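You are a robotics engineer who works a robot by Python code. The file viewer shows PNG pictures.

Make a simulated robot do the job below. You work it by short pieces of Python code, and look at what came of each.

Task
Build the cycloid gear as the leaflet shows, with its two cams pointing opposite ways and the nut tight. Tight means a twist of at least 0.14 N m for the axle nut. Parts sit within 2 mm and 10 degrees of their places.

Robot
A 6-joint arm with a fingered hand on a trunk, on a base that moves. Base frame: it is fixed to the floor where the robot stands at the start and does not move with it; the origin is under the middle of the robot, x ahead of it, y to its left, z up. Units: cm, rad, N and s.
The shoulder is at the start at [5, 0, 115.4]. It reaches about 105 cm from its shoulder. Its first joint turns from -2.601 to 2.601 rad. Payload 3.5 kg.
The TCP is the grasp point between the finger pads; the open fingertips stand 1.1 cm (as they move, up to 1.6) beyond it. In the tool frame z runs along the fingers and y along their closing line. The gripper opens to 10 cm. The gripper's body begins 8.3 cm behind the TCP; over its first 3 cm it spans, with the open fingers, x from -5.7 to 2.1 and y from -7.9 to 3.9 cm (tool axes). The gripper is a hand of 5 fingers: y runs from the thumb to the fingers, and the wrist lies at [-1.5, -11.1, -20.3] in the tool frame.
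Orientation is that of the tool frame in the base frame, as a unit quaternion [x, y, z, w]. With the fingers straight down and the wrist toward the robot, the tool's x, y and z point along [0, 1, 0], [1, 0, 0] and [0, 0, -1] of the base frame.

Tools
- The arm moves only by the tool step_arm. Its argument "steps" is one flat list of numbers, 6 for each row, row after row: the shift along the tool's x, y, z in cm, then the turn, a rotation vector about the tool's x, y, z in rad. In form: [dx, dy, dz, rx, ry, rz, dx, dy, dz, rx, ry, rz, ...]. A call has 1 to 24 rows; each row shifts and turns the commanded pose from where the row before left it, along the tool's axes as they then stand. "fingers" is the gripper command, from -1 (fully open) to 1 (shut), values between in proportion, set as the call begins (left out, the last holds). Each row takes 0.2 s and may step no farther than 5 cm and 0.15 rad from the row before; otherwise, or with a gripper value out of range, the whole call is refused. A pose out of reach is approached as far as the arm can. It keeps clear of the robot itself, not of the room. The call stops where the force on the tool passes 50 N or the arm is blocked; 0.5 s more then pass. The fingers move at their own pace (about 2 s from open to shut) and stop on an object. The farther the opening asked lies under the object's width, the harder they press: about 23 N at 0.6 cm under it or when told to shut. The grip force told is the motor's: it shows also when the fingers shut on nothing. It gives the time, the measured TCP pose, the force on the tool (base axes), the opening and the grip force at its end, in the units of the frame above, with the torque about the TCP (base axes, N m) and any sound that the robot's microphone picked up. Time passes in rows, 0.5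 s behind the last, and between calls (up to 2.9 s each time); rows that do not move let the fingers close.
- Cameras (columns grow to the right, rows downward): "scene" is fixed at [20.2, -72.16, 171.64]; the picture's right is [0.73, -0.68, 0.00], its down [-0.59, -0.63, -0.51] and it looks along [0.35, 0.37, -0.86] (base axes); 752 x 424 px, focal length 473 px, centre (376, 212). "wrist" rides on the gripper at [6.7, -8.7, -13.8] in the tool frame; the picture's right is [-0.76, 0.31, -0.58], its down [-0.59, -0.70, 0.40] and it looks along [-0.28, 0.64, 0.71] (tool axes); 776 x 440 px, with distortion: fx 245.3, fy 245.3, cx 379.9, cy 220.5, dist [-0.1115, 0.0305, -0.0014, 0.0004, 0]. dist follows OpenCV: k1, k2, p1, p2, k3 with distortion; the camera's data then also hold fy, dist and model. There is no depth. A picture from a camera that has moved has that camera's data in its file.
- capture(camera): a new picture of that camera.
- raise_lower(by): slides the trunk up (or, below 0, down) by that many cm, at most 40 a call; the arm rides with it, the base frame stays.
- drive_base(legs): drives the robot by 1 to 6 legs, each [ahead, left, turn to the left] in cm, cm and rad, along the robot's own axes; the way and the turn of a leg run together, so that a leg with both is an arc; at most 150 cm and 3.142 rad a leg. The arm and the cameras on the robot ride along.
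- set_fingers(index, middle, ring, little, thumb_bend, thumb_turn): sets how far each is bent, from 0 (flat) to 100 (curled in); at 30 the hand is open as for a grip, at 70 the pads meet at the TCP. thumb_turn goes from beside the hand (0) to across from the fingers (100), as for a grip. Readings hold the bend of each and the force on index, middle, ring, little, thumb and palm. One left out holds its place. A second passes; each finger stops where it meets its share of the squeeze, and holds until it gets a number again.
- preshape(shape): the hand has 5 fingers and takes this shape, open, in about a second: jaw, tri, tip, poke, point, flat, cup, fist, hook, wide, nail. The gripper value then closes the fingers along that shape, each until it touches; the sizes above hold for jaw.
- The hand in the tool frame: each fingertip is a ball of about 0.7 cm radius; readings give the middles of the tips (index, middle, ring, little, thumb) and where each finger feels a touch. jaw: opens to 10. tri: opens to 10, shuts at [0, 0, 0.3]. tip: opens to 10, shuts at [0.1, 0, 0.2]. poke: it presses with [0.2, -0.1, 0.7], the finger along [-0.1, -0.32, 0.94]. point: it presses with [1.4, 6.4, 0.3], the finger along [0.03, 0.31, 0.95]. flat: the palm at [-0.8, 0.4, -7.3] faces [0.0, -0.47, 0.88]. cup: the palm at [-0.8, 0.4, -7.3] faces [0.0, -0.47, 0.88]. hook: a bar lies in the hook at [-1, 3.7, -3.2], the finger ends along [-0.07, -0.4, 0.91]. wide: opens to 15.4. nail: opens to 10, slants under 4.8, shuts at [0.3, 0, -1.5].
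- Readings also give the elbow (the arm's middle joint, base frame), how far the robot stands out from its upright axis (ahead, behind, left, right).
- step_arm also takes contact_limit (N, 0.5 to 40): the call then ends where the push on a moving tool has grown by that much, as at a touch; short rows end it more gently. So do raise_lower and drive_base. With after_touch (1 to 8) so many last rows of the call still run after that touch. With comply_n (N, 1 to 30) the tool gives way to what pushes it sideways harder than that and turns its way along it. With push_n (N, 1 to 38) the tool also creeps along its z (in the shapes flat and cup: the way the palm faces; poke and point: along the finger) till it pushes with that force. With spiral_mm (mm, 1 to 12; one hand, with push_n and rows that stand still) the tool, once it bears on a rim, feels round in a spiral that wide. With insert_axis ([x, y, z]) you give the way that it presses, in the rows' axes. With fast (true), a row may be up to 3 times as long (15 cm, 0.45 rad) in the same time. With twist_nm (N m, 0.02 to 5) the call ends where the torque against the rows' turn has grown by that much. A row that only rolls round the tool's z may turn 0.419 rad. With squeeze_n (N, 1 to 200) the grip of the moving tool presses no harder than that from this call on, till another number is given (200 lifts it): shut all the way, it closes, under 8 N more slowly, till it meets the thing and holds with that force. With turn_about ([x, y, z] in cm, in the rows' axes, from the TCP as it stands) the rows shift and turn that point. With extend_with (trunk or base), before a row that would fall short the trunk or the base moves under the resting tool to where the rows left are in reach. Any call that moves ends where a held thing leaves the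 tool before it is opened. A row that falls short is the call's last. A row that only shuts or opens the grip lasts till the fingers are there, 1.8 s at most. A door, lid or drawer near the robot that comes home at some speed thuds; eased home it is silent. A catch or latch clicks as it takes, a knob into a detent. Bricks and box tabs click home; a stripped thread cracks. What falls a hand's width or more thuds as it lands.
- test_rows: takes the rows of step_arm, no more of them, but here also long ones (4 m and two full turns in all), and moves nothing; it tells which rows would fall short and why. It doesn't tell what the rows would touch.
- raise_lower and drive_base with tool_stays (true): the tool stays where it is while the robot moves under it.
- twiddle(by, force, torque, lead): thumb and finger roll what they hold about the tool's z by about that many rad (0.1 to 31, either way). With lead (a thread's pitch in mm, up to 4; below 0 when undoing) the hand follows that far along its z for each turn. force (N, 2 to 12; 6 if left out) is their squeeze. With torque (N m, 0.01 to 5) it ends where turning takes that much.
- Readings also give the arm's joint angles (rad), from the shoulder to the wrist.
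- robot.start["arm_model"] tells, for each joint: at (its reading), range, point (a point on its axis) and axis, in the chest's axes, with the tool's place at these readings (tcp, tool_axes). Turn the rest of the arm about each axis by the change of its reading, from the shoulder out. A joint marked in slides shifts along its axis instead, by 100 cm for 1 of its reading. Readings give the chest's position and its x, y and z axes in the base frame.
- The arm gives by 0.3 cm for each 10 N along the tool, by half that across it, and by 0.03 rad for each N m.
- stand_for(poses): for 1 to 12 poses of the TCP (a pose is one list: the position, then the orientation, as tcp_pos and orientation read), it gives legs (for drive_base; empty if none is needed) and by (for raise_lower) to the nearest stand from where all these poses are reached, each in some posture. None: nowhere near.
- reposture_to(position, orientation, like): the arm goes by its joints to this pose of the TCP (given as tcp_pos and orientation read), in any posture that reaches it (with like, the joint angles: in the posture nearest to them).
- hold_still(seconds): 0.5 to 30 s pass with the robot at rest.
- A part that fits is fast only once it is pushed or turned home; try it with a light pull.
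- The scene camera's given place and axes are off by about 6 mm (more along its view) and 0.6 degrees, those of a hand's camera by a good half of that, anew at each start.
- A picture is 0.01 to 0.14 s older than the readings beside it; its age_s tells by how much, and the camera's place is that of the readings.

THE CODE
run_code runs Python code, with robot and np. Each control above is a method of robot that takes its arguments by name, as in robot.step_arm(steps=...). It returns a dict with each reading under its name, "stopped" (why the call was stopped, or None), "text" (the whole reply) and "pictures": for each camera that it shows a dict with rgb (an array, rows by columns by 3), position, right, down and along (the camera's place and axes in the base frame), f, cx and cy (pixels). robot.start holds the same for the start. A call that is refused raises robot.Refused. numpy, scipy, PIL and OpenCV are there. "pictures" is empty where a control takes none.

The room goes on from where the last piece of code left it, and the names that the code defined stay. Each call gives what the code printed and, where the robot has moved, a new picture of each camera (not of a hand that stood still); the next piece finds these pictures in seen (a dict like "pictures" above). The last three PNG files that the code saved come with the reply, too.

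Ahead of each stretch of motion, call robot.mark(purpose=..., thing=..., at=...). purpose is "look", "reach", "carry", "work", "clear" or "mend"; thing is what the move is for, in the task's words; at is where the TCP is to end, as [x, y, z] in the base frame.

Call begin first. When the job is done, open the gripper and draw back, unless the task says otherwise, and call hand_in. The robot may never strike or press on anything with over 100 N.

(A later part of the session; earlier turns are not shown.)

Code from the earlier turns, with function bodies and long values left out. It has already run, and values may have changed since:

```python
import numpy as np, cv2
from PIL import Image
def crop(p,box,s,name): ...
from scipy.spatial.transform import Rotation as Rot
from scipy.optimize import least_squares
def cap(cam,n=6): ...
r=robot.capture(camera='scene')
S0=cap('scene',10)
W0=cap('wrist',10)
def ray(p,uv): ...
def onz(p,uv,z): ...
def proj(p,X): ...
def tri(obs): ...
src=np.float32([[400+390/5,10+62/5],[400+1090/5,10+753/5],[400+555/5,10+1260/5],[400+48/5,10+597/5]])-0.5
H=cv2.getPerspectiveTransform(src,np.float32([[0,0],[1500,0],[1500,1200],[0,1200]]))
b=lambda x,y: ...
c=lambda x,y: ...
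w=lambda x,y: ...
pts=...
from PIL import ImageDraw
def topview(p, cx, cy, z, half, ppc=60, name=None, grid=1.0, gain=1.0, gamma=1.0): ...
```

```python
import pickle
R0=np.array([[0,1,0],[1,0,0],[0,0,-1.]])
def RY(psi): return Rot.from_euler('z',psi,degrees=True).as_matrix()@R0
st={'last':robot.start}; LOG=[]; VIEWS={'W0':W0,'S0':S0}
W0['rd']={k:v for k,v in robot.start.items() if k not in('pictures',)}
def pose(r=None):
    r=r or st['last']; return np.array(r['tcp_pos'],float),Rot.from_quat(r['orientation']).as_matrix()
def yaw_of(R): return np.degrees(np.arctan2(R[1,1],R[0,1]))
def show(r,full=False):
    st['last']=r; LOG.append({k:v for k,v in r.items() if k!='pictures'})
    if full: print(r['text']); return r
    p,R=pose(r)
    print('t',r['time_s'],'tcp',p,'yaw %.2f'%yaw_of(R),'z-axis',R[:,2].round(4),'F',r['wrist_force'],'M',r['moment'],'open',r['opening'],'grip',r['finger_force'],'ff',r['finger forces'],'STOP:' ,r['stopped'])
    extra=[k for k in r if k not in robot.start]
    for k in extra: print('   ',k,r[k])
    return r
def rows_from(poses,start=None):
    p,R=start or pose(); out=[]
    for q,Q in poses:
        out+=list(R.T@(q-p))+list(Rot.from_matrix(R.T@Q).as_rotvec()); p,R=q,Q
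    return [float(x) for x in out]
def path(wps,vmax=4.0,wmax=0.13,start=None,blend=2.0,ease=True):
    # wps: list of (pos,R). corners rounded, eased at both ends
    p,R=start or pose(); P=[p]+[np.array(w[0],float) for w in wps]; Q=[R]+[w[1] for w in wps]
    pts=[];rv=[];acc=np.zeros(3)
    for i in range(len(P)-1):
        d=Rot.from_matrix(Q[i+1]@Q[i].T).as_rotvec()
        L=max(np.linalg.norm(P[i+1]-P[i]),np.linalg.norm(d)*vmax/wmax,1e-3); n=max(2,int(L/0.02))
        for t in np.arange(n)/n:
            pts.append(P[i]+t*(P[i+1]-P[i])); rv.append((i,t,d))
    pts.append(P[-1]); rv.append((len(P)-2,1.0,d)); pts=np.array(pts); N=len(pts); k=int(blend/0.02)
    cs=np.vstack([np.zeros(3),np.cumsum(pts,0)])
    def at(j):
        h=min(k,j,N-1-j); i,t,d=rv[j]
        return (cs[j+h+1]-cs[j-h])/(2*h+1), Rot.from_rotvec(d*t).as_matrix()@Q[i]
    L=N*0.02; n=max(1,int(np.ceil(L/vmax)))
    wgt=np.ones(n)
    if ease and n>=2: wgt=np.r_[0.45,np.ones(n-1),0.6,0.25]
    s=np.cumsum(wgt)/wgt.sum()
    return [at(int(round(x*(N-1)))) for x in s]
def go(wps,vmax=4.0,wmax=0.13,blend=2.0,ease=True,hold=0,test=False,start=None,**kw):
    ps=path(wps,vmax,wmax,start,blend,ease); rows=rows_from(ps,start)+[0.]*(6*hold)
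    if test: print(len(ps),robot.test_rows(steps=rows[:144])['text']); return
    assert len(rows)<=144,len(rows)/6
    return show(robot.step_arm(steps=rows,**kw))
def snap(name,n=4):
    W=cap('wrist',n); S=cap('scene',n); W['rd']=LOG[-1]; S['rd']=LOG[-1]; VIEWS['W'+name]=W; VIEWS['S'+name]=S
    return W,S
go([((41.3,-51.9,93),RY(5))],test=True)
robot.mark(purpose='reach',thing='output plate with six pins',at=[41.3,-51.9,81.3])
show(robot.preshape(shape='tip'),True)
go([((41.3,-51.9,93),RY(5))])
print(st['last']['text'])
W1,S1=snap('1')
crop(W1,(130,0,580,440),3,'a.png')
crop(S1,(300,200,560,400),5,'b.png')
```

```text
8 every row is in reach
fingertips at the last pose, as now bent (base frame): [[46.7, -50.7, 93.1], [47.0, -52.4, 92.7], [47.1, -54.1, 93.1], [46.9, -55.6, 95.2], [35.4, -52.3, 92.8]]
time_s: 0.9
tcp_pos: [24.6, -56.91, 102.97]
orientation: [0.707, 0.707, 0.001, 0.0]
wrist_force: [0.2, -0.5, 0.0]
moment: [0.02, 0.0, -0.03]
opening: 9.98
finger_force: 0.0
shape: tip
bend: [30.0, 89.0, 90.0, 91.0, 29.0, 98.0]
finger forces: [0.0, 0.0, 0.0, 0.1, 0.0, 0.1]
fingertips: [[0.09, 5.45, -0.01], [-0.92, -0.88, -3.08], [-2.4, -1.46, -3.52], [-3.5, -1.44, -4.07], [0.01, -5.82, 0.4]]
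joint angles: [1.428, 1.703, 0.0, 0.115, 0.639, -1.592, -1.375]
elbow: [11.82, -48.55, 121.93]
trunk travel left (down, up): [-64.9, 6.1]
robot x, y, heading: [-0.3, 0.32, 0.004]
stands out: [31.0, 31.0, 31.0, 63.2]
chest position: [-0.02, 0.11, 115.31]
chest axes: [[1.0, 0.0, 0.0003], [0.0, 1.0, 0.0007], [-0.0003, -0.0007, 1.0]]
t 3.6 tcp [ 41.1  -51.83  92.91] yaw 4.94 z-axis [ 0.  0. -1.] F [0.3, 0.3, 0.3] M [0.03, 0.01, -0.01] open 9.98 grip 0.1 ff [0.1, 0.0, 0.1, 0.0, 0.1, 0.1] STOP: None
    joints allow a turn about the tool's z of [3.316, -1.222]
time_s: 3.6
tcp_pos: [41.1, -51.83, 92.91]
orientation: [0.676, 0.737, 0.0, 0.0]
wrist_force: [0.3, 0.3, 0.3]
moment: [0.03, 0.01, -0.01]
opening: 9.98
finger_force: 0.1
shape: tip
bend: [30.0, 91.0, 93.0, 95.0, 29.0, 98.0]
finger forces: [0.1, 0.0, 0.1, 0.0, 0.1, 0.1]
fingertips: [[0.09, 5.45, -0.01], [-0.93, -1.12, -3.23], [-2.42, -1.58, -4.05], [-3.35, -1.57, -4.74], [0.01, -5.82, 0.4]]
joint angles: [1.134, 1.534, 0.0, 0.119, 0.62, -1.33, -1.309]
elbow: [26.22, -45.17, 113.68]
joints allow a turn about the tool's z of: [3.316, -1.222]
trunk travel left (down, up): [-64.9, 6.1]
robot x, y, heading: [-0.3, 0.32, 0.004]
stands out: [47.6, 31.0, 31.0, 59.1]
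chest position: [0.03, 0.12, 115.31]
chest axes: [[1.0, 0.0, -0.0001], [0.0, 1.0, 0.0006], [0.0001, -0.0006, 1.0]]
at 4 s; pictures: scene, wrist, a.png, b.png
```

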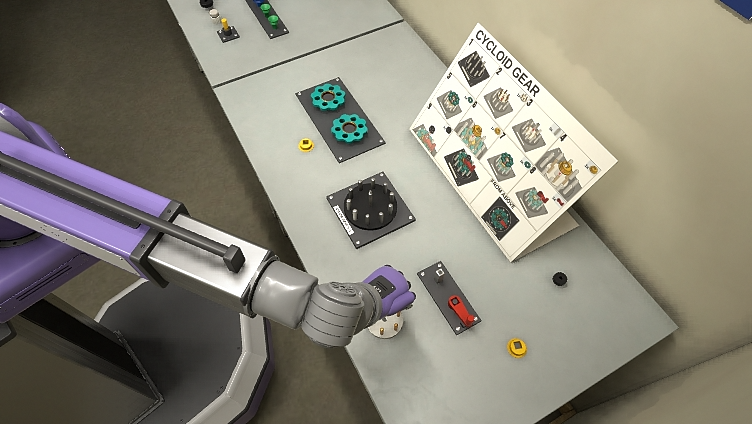

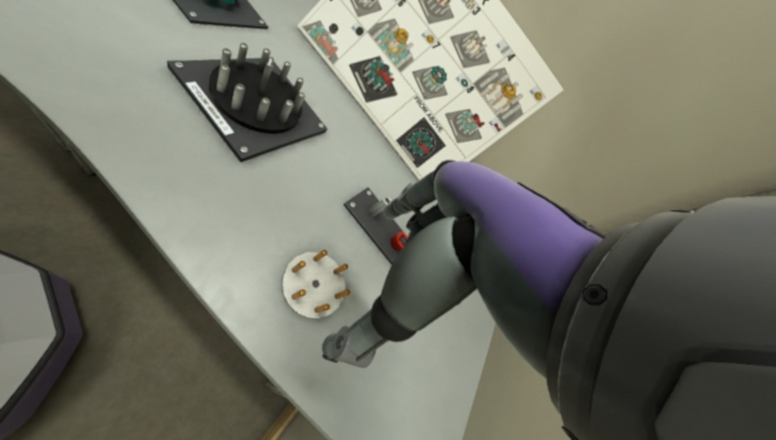

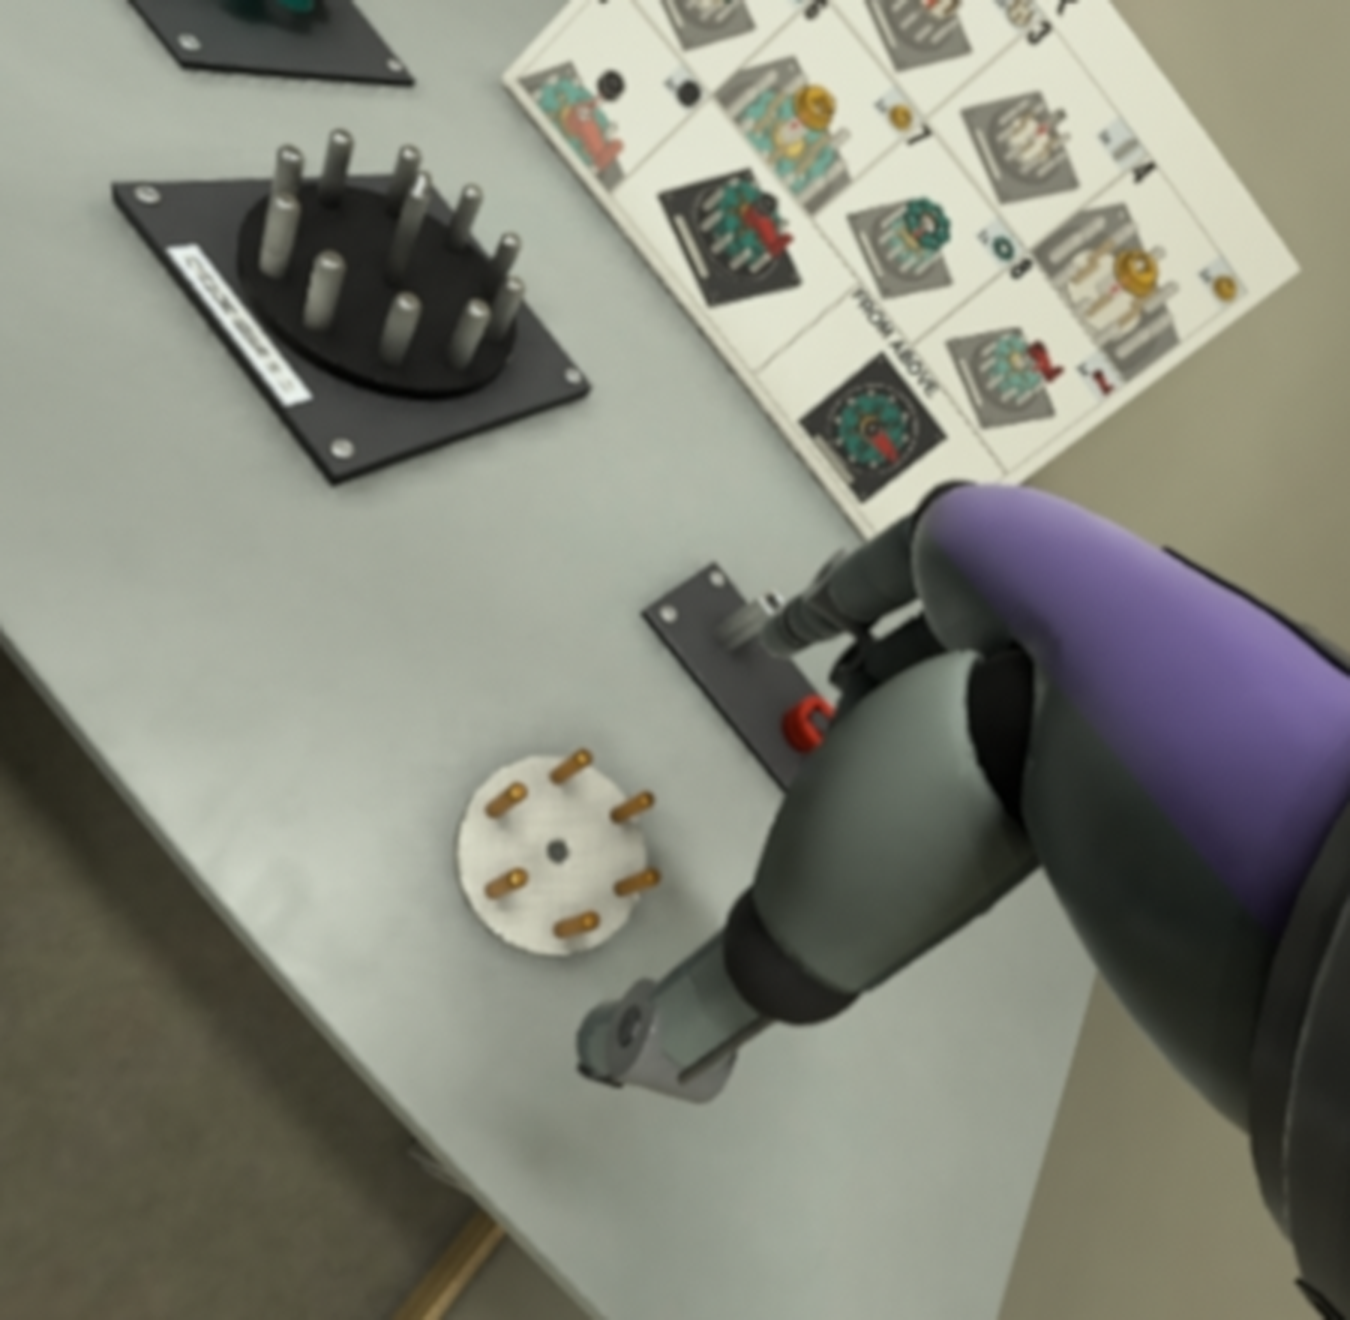

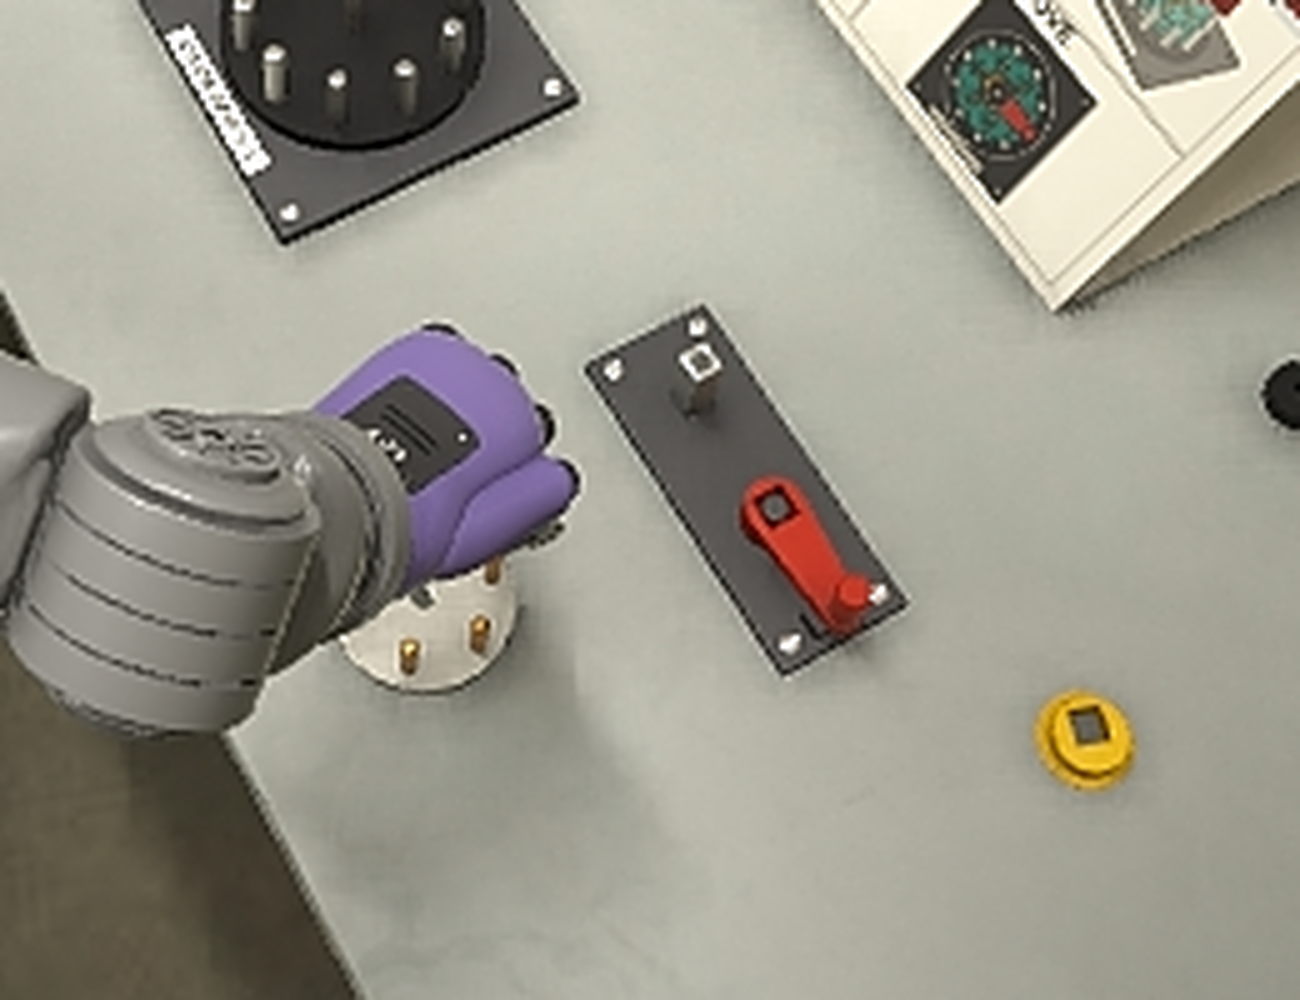

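```python
def lin(p):
    if 'lin' not in p: p['lin']=((p['rgb']/255.)**2.2).astype(np.float32)
    return p['lin']
def patch(p,C,half,n=41,gray=True):
    s=np.linspace(-half,half,n); X=C[0]+s[:,None]+0*s[None,:]; Y=C[1]+s[None,:]+0*s[:,None]
    uv=proj(p,np.c_[X.ravel(),Y.ravel(),np.full(n*n,C[2])]).reshape(n,n,2).astype(np.float32)-p.get('off',0.5)
    src=p['rgb'].astype(np.float32); src=src.mean(2) if gray else src
    return cv2.remap(src,uv[...,0],uv[...,1],cv2.INTER_CUBIC),X,Y
def blob(p,C,half=0.65,sign=1):
    C=np.array(C,float)
    for it in range(8):
        im,X,Y=patch(p,C,half); im=im*sign; rr=np.hypot(X-C[0],Y-C[1]); m=rr<half
        bg=np.median(im[(rr>half*.85)&m]); fg=np.percentile(im[m],92)
        wt=np.clip((im-bg)/(fg-bg+1e-6)-0.3,0,0.4)*m
        if wt.sum()==0: return None
        C[:2]=[(wt*X).sum()/wt.sum(),(wt*Y).sum()/wt.sum()]
    return proj(p,C)
w1=lambda x,y:np.array([130+x/3,y/3])
seeds={'bFL':{'S0':b(307,823),'W0':w(170,330),'W1':w1(147,194)},'bFR':{'S0':b(467,1095),'W0':w(407,597),'W1':w1(342,448)},'bBR':{'S0':b(783,945),'W0':w(647,517),'W1':w1(573,375)},'bBL':{'S0':b(610,688)},
'dFR':{'S0':b(363,589),'W0':w(174,147),'W1':w1(189,42)},'dBR':{'S0':b(606,486),'W0':w(398,147),'W1':w1(395,65)},'dFL':{'S0':b(117,203)},'dBL':{'S0':b(345,119)},
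'cFL':{'S0':c(436,204),'W0':w(772,778),'W1':w1(668,613)},'cBL':{'S0':c(537,152),'W0':w(829,746),'W1':w1(716,578)},'cFR':{'S0':c(649,531),'W0':w(982,1013)},
'hole':{'S0':c(206,476),'W0':w(667,997),'W1':w1(558,851)}}
OBS={}
for k,d in seeds.items():
    OBS[k]={}
    for v,uv in d.items():
        OBS[k][v]=blob(VIEWS[v],onz(VIEWS[v],uv,81.3),sign=-1 if k=='hole' else 1,half=0.8 if k=='hole' else 0.7)
    if 'W1' in d:
        X,e=tri([(VIEWS[v],OBS[k][v]) for v in('W0','W1')]); X2,e2=tri([(VIEWS[v],OBS[k][v]) for v in('S0','W0','W1')])
        print(k,X.round(2),e,'|',X2.round(2),e2,[np.round(OBS[k][v]-d[v],1) for v in d])
crop(W1,(265,170,465,390),6,'a.png')
crop(W1,(155,25,335,170),7,'b.png')
```

```text
bFL [ 53.4  -21.64  80.29] [array([-0. , -0.4]), array([0.1, 0.6])] | [ 51.77 -23.26  82.  ] [array([-0.8, -0.8]), array([1.9, 0.4]), array([-1.4,  1.4])] [array([0. , 0.3]), array([-0.,  0.]), array([-0.6, -0.8])]
bFR [ 50.61 -34.63  79.74] [array([0.1, 0.1]), array([-0.1, -0.2])] | [ 48.7  -35.73  81.97] [array([-0.6, -1.4]), array([1.6, 0.2]), array([-1.2,  2.4])] [array([0.1, 0.1]), array([0.1, 0. ]), array([0.1, 0.3])]
bBR [ 58.49 -39.51  84.56] [array([-0.7, -0.3]), array([1. , 0.6])] | [ 60.93 -39.1   82.55] [array([-1.2, -1.5]), array([-0.2,  0.9]), array([1.9, 1.3])] [array([0., 0.]), array([ 3.8, -1. ]), array([ 1.4, -0.1])]
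dFR [ 62.92 -13.79  79.54] [array([ 0. , -0.2]), array([-0. ,  0.3])] | [ 60.66 -15.98  81.38] [array([-1. , -0.7]), array([2.1, 1.1]), array([-1. ,  0.5])] [array([0. , 0.3]), array([ 0.2, -0.1]), array([0.1, 0.2])]
dBR [ 75.45 -16.93  79.55] [array([-0. ,  0.1]), array([ 0.1, -0.1])] | [ 70.84 -19.71  82.41] [array([0.2, 0. ]), array([0.7, 0.8]), array([-1.3, -1.3])] [array([0.1, 0.1]), array([ 5.4, -0.4]), array([6.6, 1.1])]
cFL [ 55.15 -49.51  80.21] [array([ 0.6, -0.1]), array([-0.9,  0.1])] | [ 54.21 -49.69  80.93] [array([-0.6, -2.7]), array([0.9, 0.8]), array([-0.3,  2.9])] [array([0.1, 0. ]), array([0.2, 0.2]), array([0.2, 0.4])]
cBL [ 57.74 -50.42  82.33] [array([-1.2,  0.4]), array([ 1.8, -0.4])] | [ 57.77 -50.77  82.02] [array([-1.2, -3.7]), array([-0.5,  2.3]), array([2.5, 2.1])] [array([0.1, 0.2]), array([ 3.7, -3.3]), array([ 1.4, -0.6])]
hole [ 42.59 -51.37  80.26] [array([0.4, 0. ]), array([-0.6, -0. ])] | [ 41.96 -51.45  80.86] [array([ 0.6, -3.1]), array([0.3, 1.1]), array([-1.1,  3.9])] [array([0.2, 0.3]), array([-0. ,  0.1]), array([-0.1,  0.1])]
at 4 s; pictures: a.png, b.png
```

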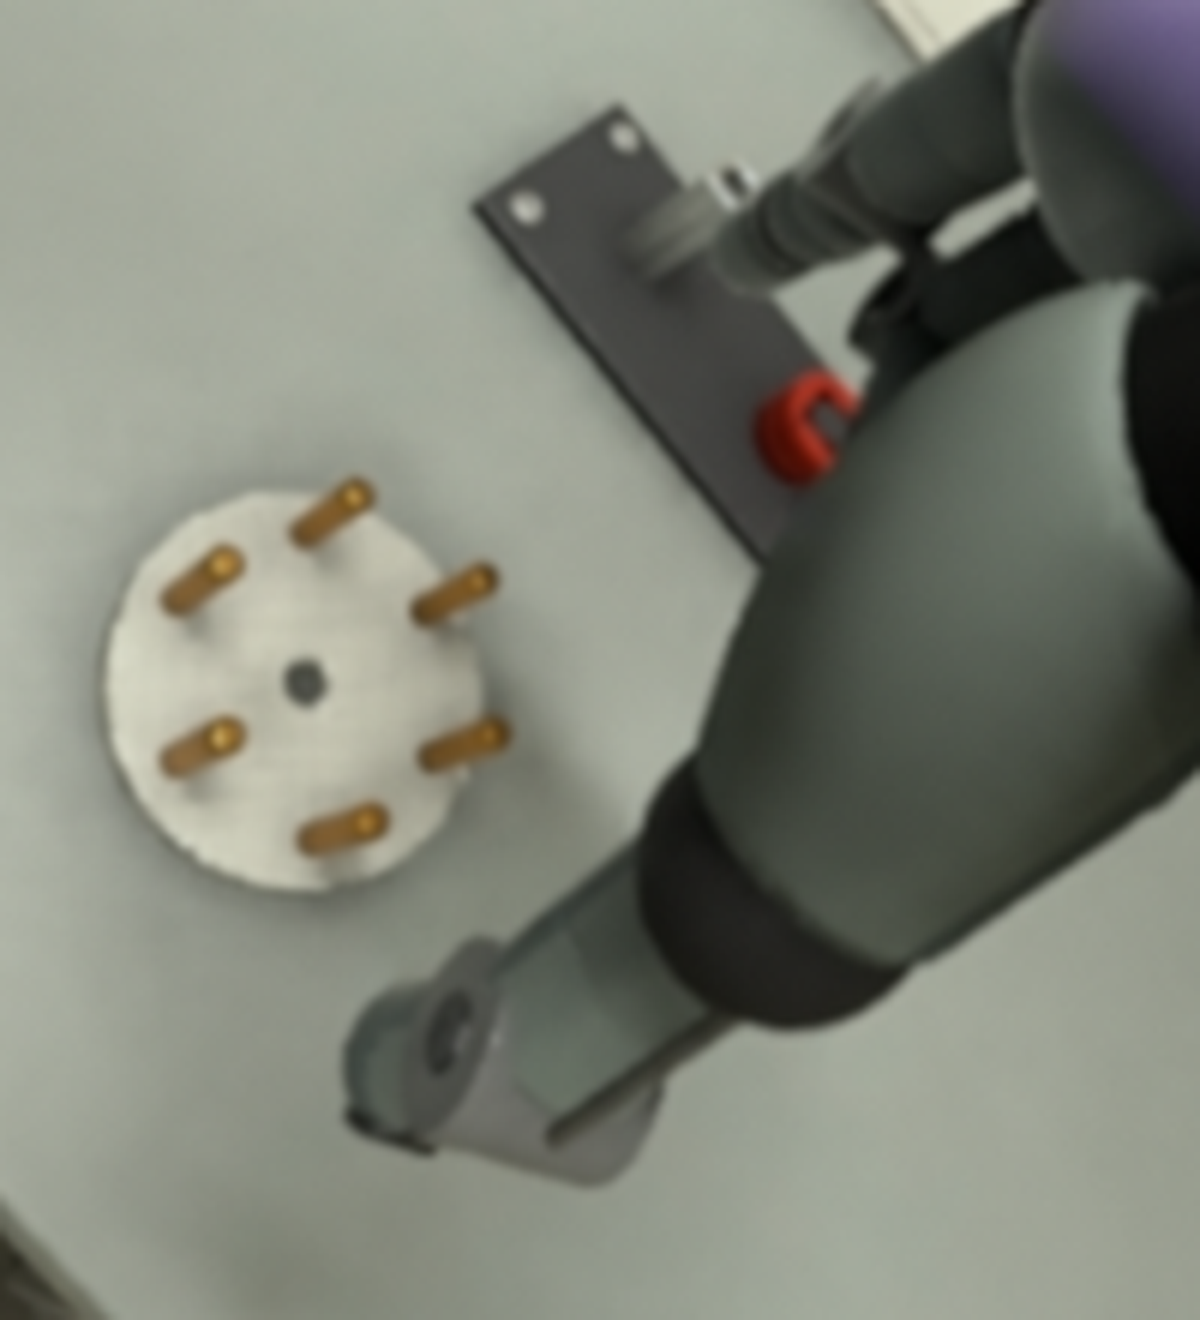

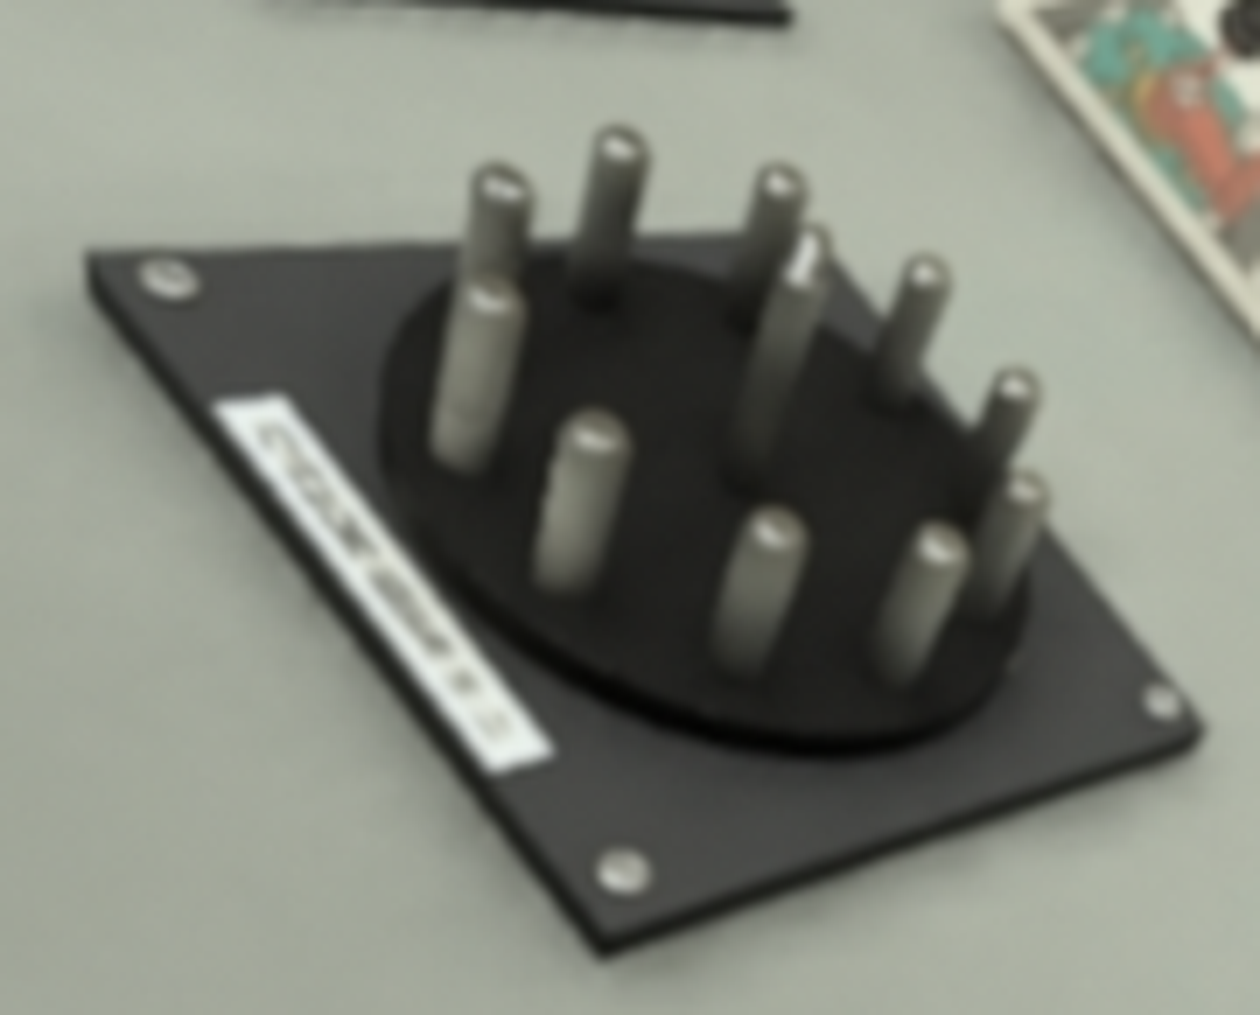

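```python
def blob2(p,uv,z=81,sign=1,rad=0.4):
    # fit in rectified patch: disc on plate; bright surroundings masked by connectivity
    C=onz(p,uv,z); half=1.0; n=81
    im,X,Y=patch(p,C,half,n); im=im*sign
    rr=np.hypot(X-C[0],Y-C[1]); fg=np.percentile(im[rr<0.35],70); bg=np.percentile(im[(rr>0.5)&(rr<0.8)],25)
    out=[]
    for th in(0.45,0.55,0.65):
        m=(im>bg+th*(fg-bg)).astype(np.uint8); nl,lab=cv2.connectedComponents(m)
        ids=lab[(rr<0.3)&(m>0)]
        if len(ids)==0: continue
        mm=np.isin(lab,np.unique(ids)).astype(np.uint8)
        if (mm.astype(bool)&(rr>0.85)).any(): continue
        cn=cv2.findContours(mm,cv2.RETR_EXTERNAL,cv2.CHAIN_APPROX_NONE)[0]
        hull=cv2.convexHull(np.vstack(cn)); mm=cv2.fillConvexPoly(np.zeros_like(mm),hull,1)>0
        out.append([X[mm].mean(),Y[mm].mean(),z])
    if not out: return None
    return proj(p,np.mean(out,0))
for k,d in seeds.items():
    OBS[k]={}
    for v,uv in d.items():
        o=blob2(VIEWS[v],uv,sign=-1 if k=='hole' else 1)
        if o is not None: OBS[k][v]=o
    print(k,{v:np.round(OBS[k][v]-d[v],1) for v in OBS[k]})
def adj(p,x):
    # x: 3 shift (camera axes) + 3 rotvec (camera axes)
    q=dict(p); M=np.array([p['right'],p['down'],p['along']]).T; U,_,Vt=np.linalg.svd(M); M=U@Vt
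    q['position']=np.array(p['position'])+M@x[:3]; M=M@Rot.from_rotvec(x[3:6]).as_matrix()
    q['right'],q['down'],q['along']=M.T; return q
CAL={'w':np.zeros(6),'s':np.zeros(6),'v':{}}
def cam(name,own=True):
    p=VIEWS[name]
    if name[0]=='S': return adj(p,CAL['s'])
    return adj(p,CAL['w']+(CAL['v'].get(name,0) if own else 0))
LM={}
def BA(extra=None,sv=(0.05,0.001),verbose=True):
    ks=[k for k in OBS if OBS[k]]; vs=sorted({v for k in ks for v in OBS[k] if v[0]=='W'})
    X0=[LM.get(k,onz(cam(list(OBS[k])[0]),list(OBS[k].values())[0],80.5)) for k in ks]
    x0=np.r_[CAL['w'],CAL['s'],np.ravel([CAL['v'].get(v,np.zeros(6)) for v in vs]),np.ravel(X0)]
    def un(x):
        return x[:6],x[6:12],dict(zip(vs,x[12:12+6*len(vs)].reshape(-1,6))),dict(zip(ks,x[12+6*len(vs):].reshape(-1,3)))
    allv=sorted({v for k in ks for v in OBS[k]})
    def f(x,rep=False):
        cw,cs,cv,L=un(x); r=[cw/np.r_[[.3]*3,[.005]*3],cs/np.r_[.5,.5,.9,[.009]*3]]
        for v in vs: r.append(cv[v]/np.r_[[sv[0]]*3,[sv[1]]*3])
        for v in allv:
            p=adj(VIEWS[v],cs if v[0]=='S' else cw+cv[v]); kk=[k for k in ks if v in OBS[k]]
            e=np.atleast_2d(proj(p,np.array([L[k] for k in kk])))-np.array([OBS[k][v] for k in kk]); r.append(e.ravel()/0.2)
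            if rep: print(v,'n',len(kk),'rms %.2f'%np.sqrt((e**2).mean()),{k:tuple(np.round(q,1)) for k,q in zip(kk,e) if np.abs(q).max()>0.45})
        for grp in('b','dc'):
            z=np.array([L[k][2] for k in ks if k[0] in grp and len(k)==3]); r.append((z-z.mean())/0.02)
        if extra: r.append(np.ravel(extra(L,cw,cs)))
        return np.concatenate(r)
    s=least_squares(f,x0,loss='soft_l1',f_scale=2.0,x_scale='jac'); cw,cs,cv,L=un(s.x)
    CAL.update(w=cw,s=cs); CAL['v'].update(cv); LM.update(L)
    sd=np.sqrt(np.diag(np.linalg.inv(s.jac.T@s.jac))); _,_,_,SL=un(sd)
    if verbose:
        f(s.x,True); print('wrist',cw.round(4),'+-',sd[:6].round(4)); print('scene',cs.round(4))
        for v in vs: print(v,cv[v].round(4))
        for k in ks: print(k,L[k].round(2),SL[k].round(2))
np.set_printoptions(suppress=True,linewidth=170,legacy='1.25')
BA()
def draw(p,curves,box,s,name,gamma=1.0,dots=False):
    im=Image.fromarray((255*(p['rgb']/255.)**gamma).astype(np.uint8)).crop(box); im=im.resize((int(im.width*s),int(im.height*s)),Image.BICUBIC); d=ImageDraw.Draw(im)
    for cv_ in curves:
        col=(255,0,0)
        if isinstance(cv_,tuple): cv_,col=cv_
        uv=(np.atleast_2d(proj(p,cv_))-box[:2])*s
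        if dots or len(uv)==1:
            for u in uv: d.ellipse((u[0]-1.2,u[1]-1.2,u[0]+1.2,u[1]+1.2),fill=col)
        else: d.line([tuple(u) for u in uv],fill=col,width=1)
    if name: im.save(name)
    return im
def circ(C,r,n=48,ax=None):
    t=np.linspace(0,2*np.pi,n+1); 
    if ax is None: a,b_=np.array([1,0,0]),np.array([0,1,0])
    else:
        ax=np.array(ax)/np.linalg.norm(ax); a=np.cross(ax,[0.3,0.9,0.1]); a/=np.linalg.norm(a); b_=np.cross(ax,a)
    return np.array(C)+r*(np.cos(t)[:,None]*a+np.sin(t)[:,None]*b_)
def tips(r):
    p,R=pose(r); return p+np.array(r['fingertips'])@R.T
T=tips(W1['rd']); pc=cam('W1')
draw(pc,[circ(t,0.7,ax=t-pc['position']) for t in T]+[(circ(t,0.7,ax=t-W1['position']),(0,0,255)) for t in T],(300,180,460,380),6,'a.png')
```

```text
bFL {'S0': array([0. , 0.3]), 'W0': array([0. , 0.1]), 'W1': array([0.1, 0.2])}
bFR {'S0': array([0.1, 0.1]), 'W0': array([0.1, 0.1]), 'W1': array([0.1, 0.4])}
bBR {'S0': array([0., 0.])}
bBL {'S0': array([0. , 0.2])}
dFR {'S0': array([0. , 0.3]), 'W0': array([ 0.2, -0.1]), 'W1': array([0.1, 0.2])}
dBR {'S0': array([0.1, 0.1])}
dFL {}
dBL {'S0': array([ 0. , -0.1])}
cFL {'S0': array([0.1, 0. ]), 'W0': array([0.2, 0.2]), 'W1': array([0.2, 0.4])}
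cBL {'S0': array([0. , 0.2]), 'W1': array([0.5, 0.2])}
cFR {'S0': array([-0.1,  0.2]), 'W0': array([0.1, 0.1])}
hole {'S0': array([0.2, 0.3]), 'W0': array([-0. ,  0.1]), 'W1': array([-0.2,  0.1])}
S0 n 11 rms 0.06 {}
W0 n 6 rms 0.10 {}
W1 n 6 rms 0.06 {}
wrist [-0.1061 -0.0477 -0.0321 -0.0009  0.0045  0.0015] +- [0.2829 0.2835 0.2859 0.0036 0.0035 0.0033]
scene [ 0.1619  0.0319 -0.2559  0.0099  0.0014 -0.0103]
W0 [ 0.0183 -0.0222 -0.0046  0.0001  0.0006  0.0003]
W1 [-0.0213  0.0208  0.0037 -0.0002 -0.0005 -0.0002]
bFL [ 53.11 -22.16  80.72] [0.35 0.35 0.36]
bFR [ 49.94 -35.07  80.71] [0.33 0.32 0.36]
bBR [ 62.83 -38.21  80.72] [0.37 0.34 0.36]
bBL [ 66.03 -25.27  80.72] [0.39 0.36 0.36]
dFR [ 62.17 -14.71  80.29] [0.39 0.38 0.37]
dBR [ 73.16 -17.39  80.29] [0.43 0.39 0.37]
dBL [78.99  6.38 80.29] [0.51 0.5  0.37]
cFL [ 55.21 -49.59  80.29] [0.34 0.33 0.37]
cBL [ 59.28 -50.59  80.29] [0.36 0.33 0.37]
cFR [ 52.03 -62.47  80.29] [0.35 0.35 0.37]
hole [ 42.56 -51.38  80.42] [0.32 0.32 0.35]
at 4 s; pictures: a.png
```

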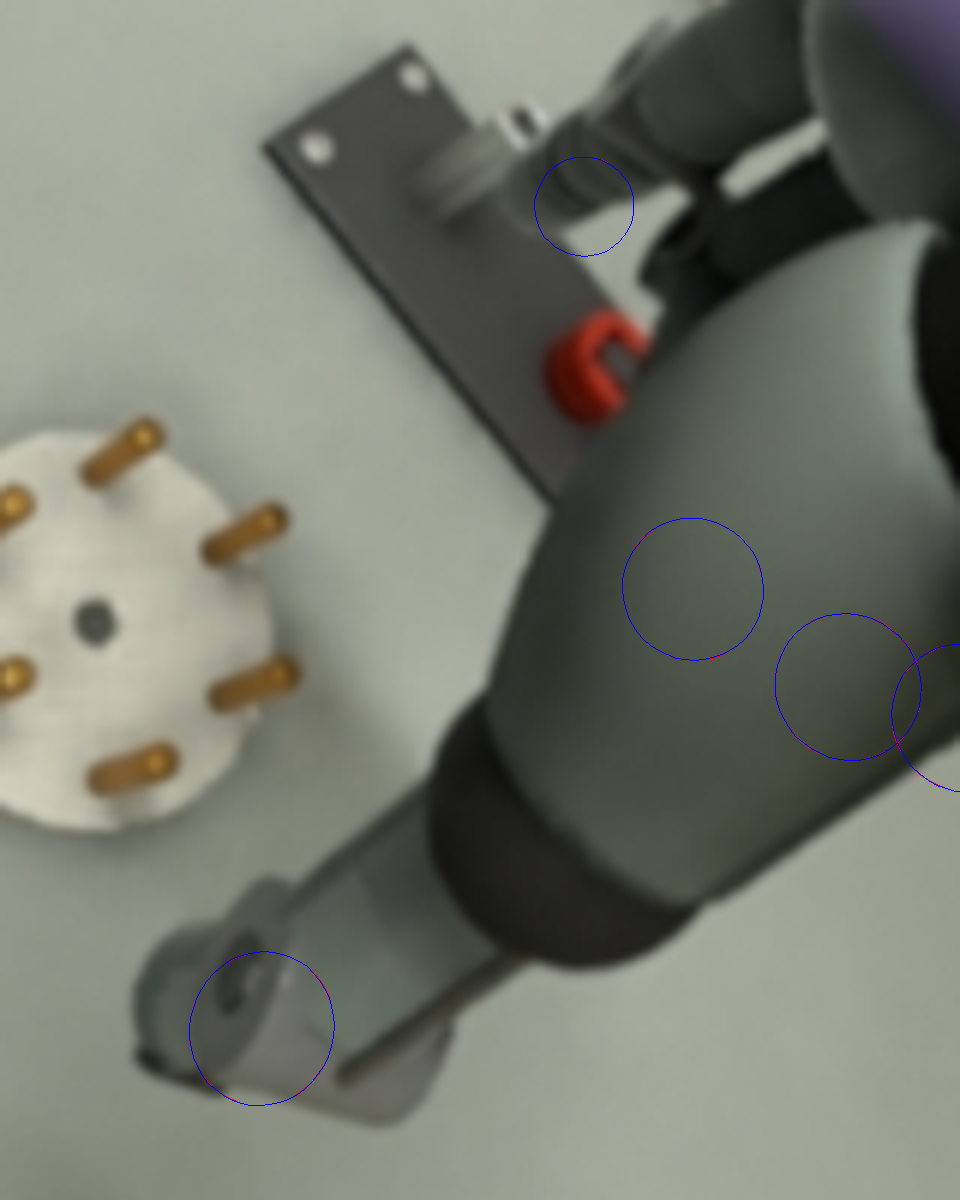

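```python
r=show(robot.set_fingers(index=35,thumb_bend=35,middle=0,ring=0,little=0),True)
W2,S2=snap('2')
T=tips(W2['rd']); pc=cam('W2')
draw(pc,[circ(t,0.7,ax=t-pc['position']) for t in T],(300,120,500,380),5,'a.png',gamma=0.7)
crop(S2,(330,240,470,360),8,'b.png')
```

```text
time_s: 4.9
tcp_pos: [41.09, -51.84, 92.91]
orientation: [0.676, 0.737, 0.0, 0.0]
wrist_force: [0.5, 0.2, -0.7]
mean force: [0.07, 0.07, -0.19]
moment: [0.03, 0.03, -0.04]
opening: 8.73
finger_force: 0.0
shape: fingers
bend: [36.0, 70.0, 74.0, 81.0, 35.0, 98.0]
finger forces: [0.1, 0.0, 0.0, 0.0, 0.0, 0.0]
fingertips: [[0.66, 4.99, 0.23], [-0.95, 1.51, -0.64], [-2.59, 0.69, -1.22], [-3.66, -0.15, -2.73], [0.09, -5.18, 0.32]]
joint angles: [1.134, 1.534, 0.0, 0.119, 0.62, -1.332, -1.309]
elbow: [26.22, -45.17, 113.68]
trunk travel left (down, up): [-64.9, 6.1]
robot x, y, heading: [-0.3, 0.32, 0.004]
stands out: [47.3, 31.0, 31.0, 59.1]
chest position: [0.03, 0.12, 115.31]
chest axes: [[1.0, 0.0, -0.0001], [0.0, 1.0, 0.0006], [0.0001, -0.0006, 1.0]]
at 5 s; pictures: scene, wrist, a.png, b.png
```

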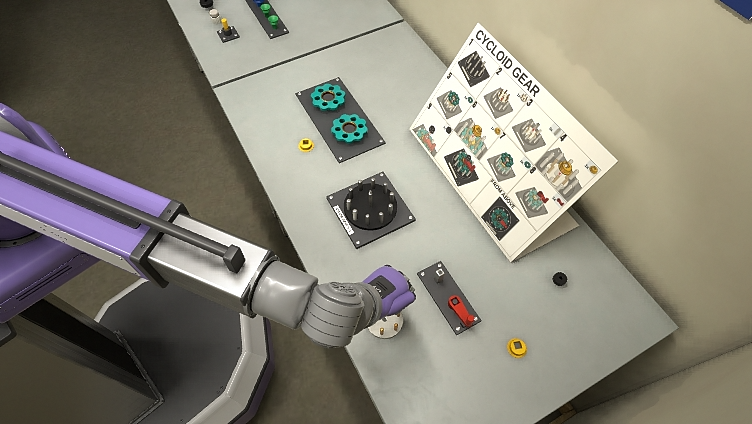

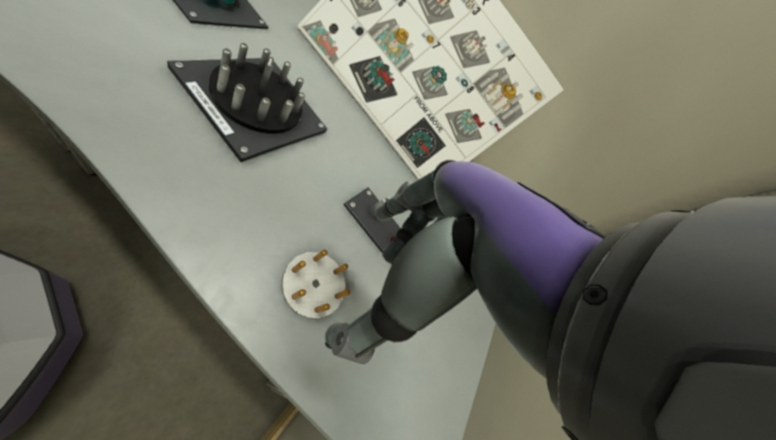

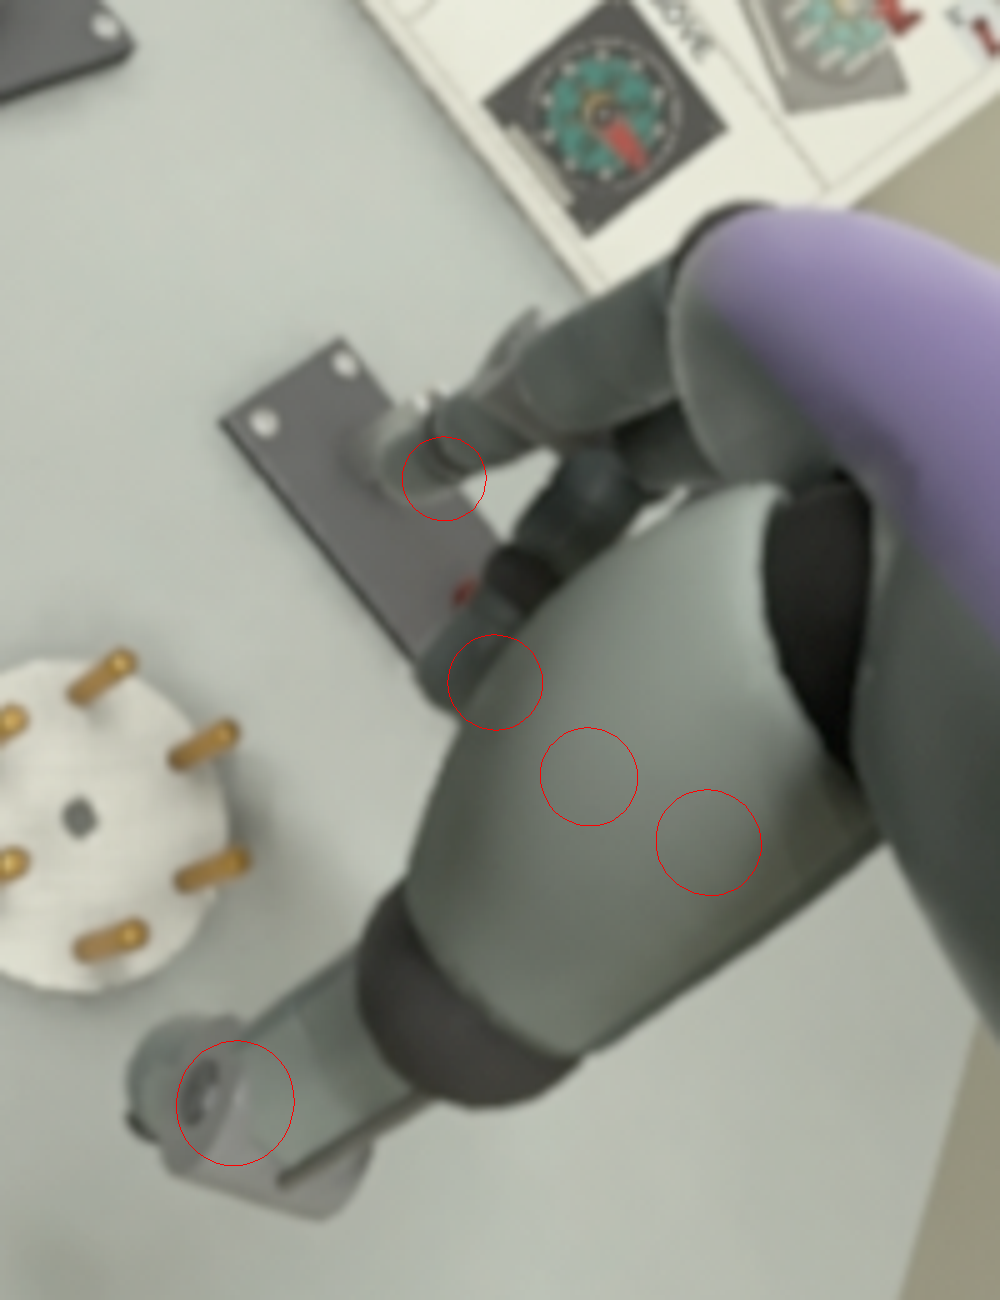

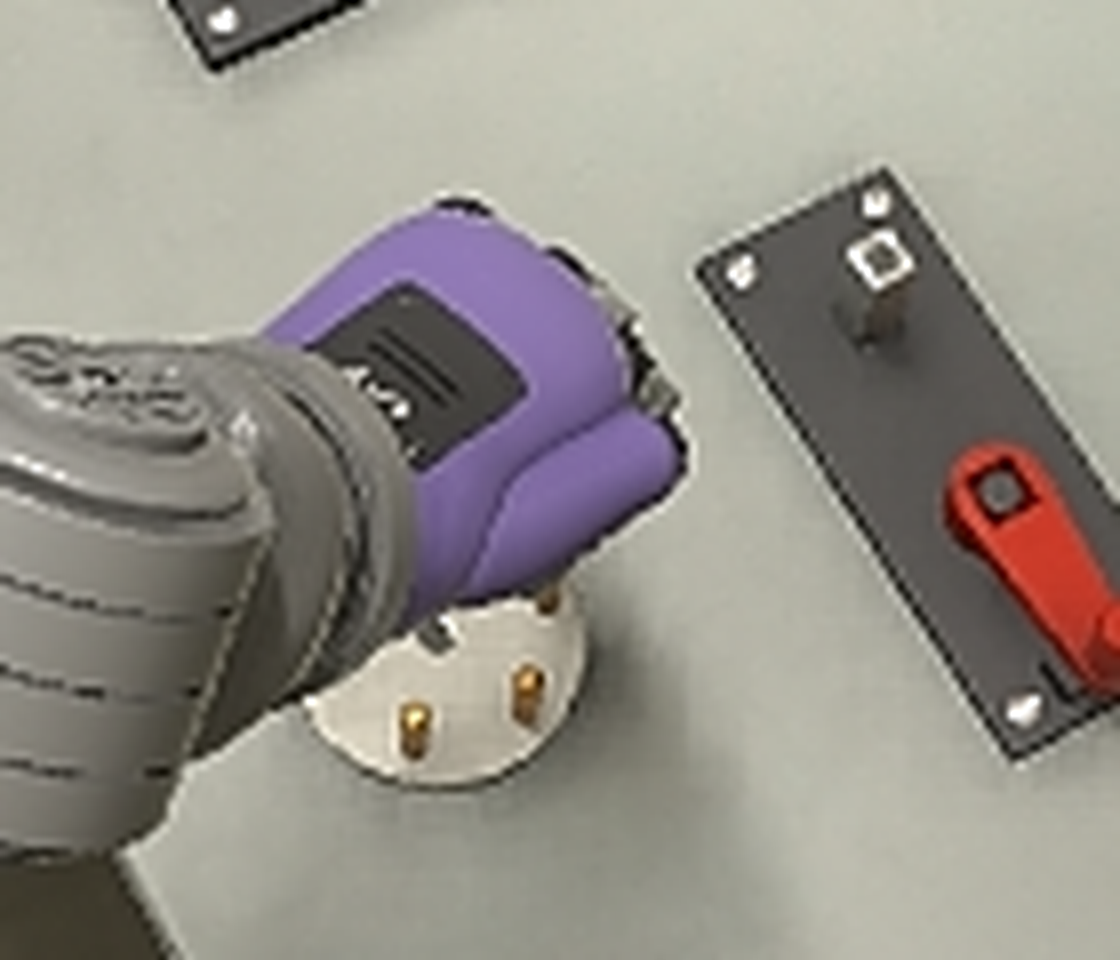

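```python
r=robot.capture(camera='wrist'); print({k:v for k,v in r.items() if k!='pictures'})
Wt=cap('wrist',4); crop(Wt,(300,120,500,380),5,'a.png')
```

```text
{'stopped': None, 'text': 'taken', 'taken': ''}
at 5 s; pictures: a.png
```

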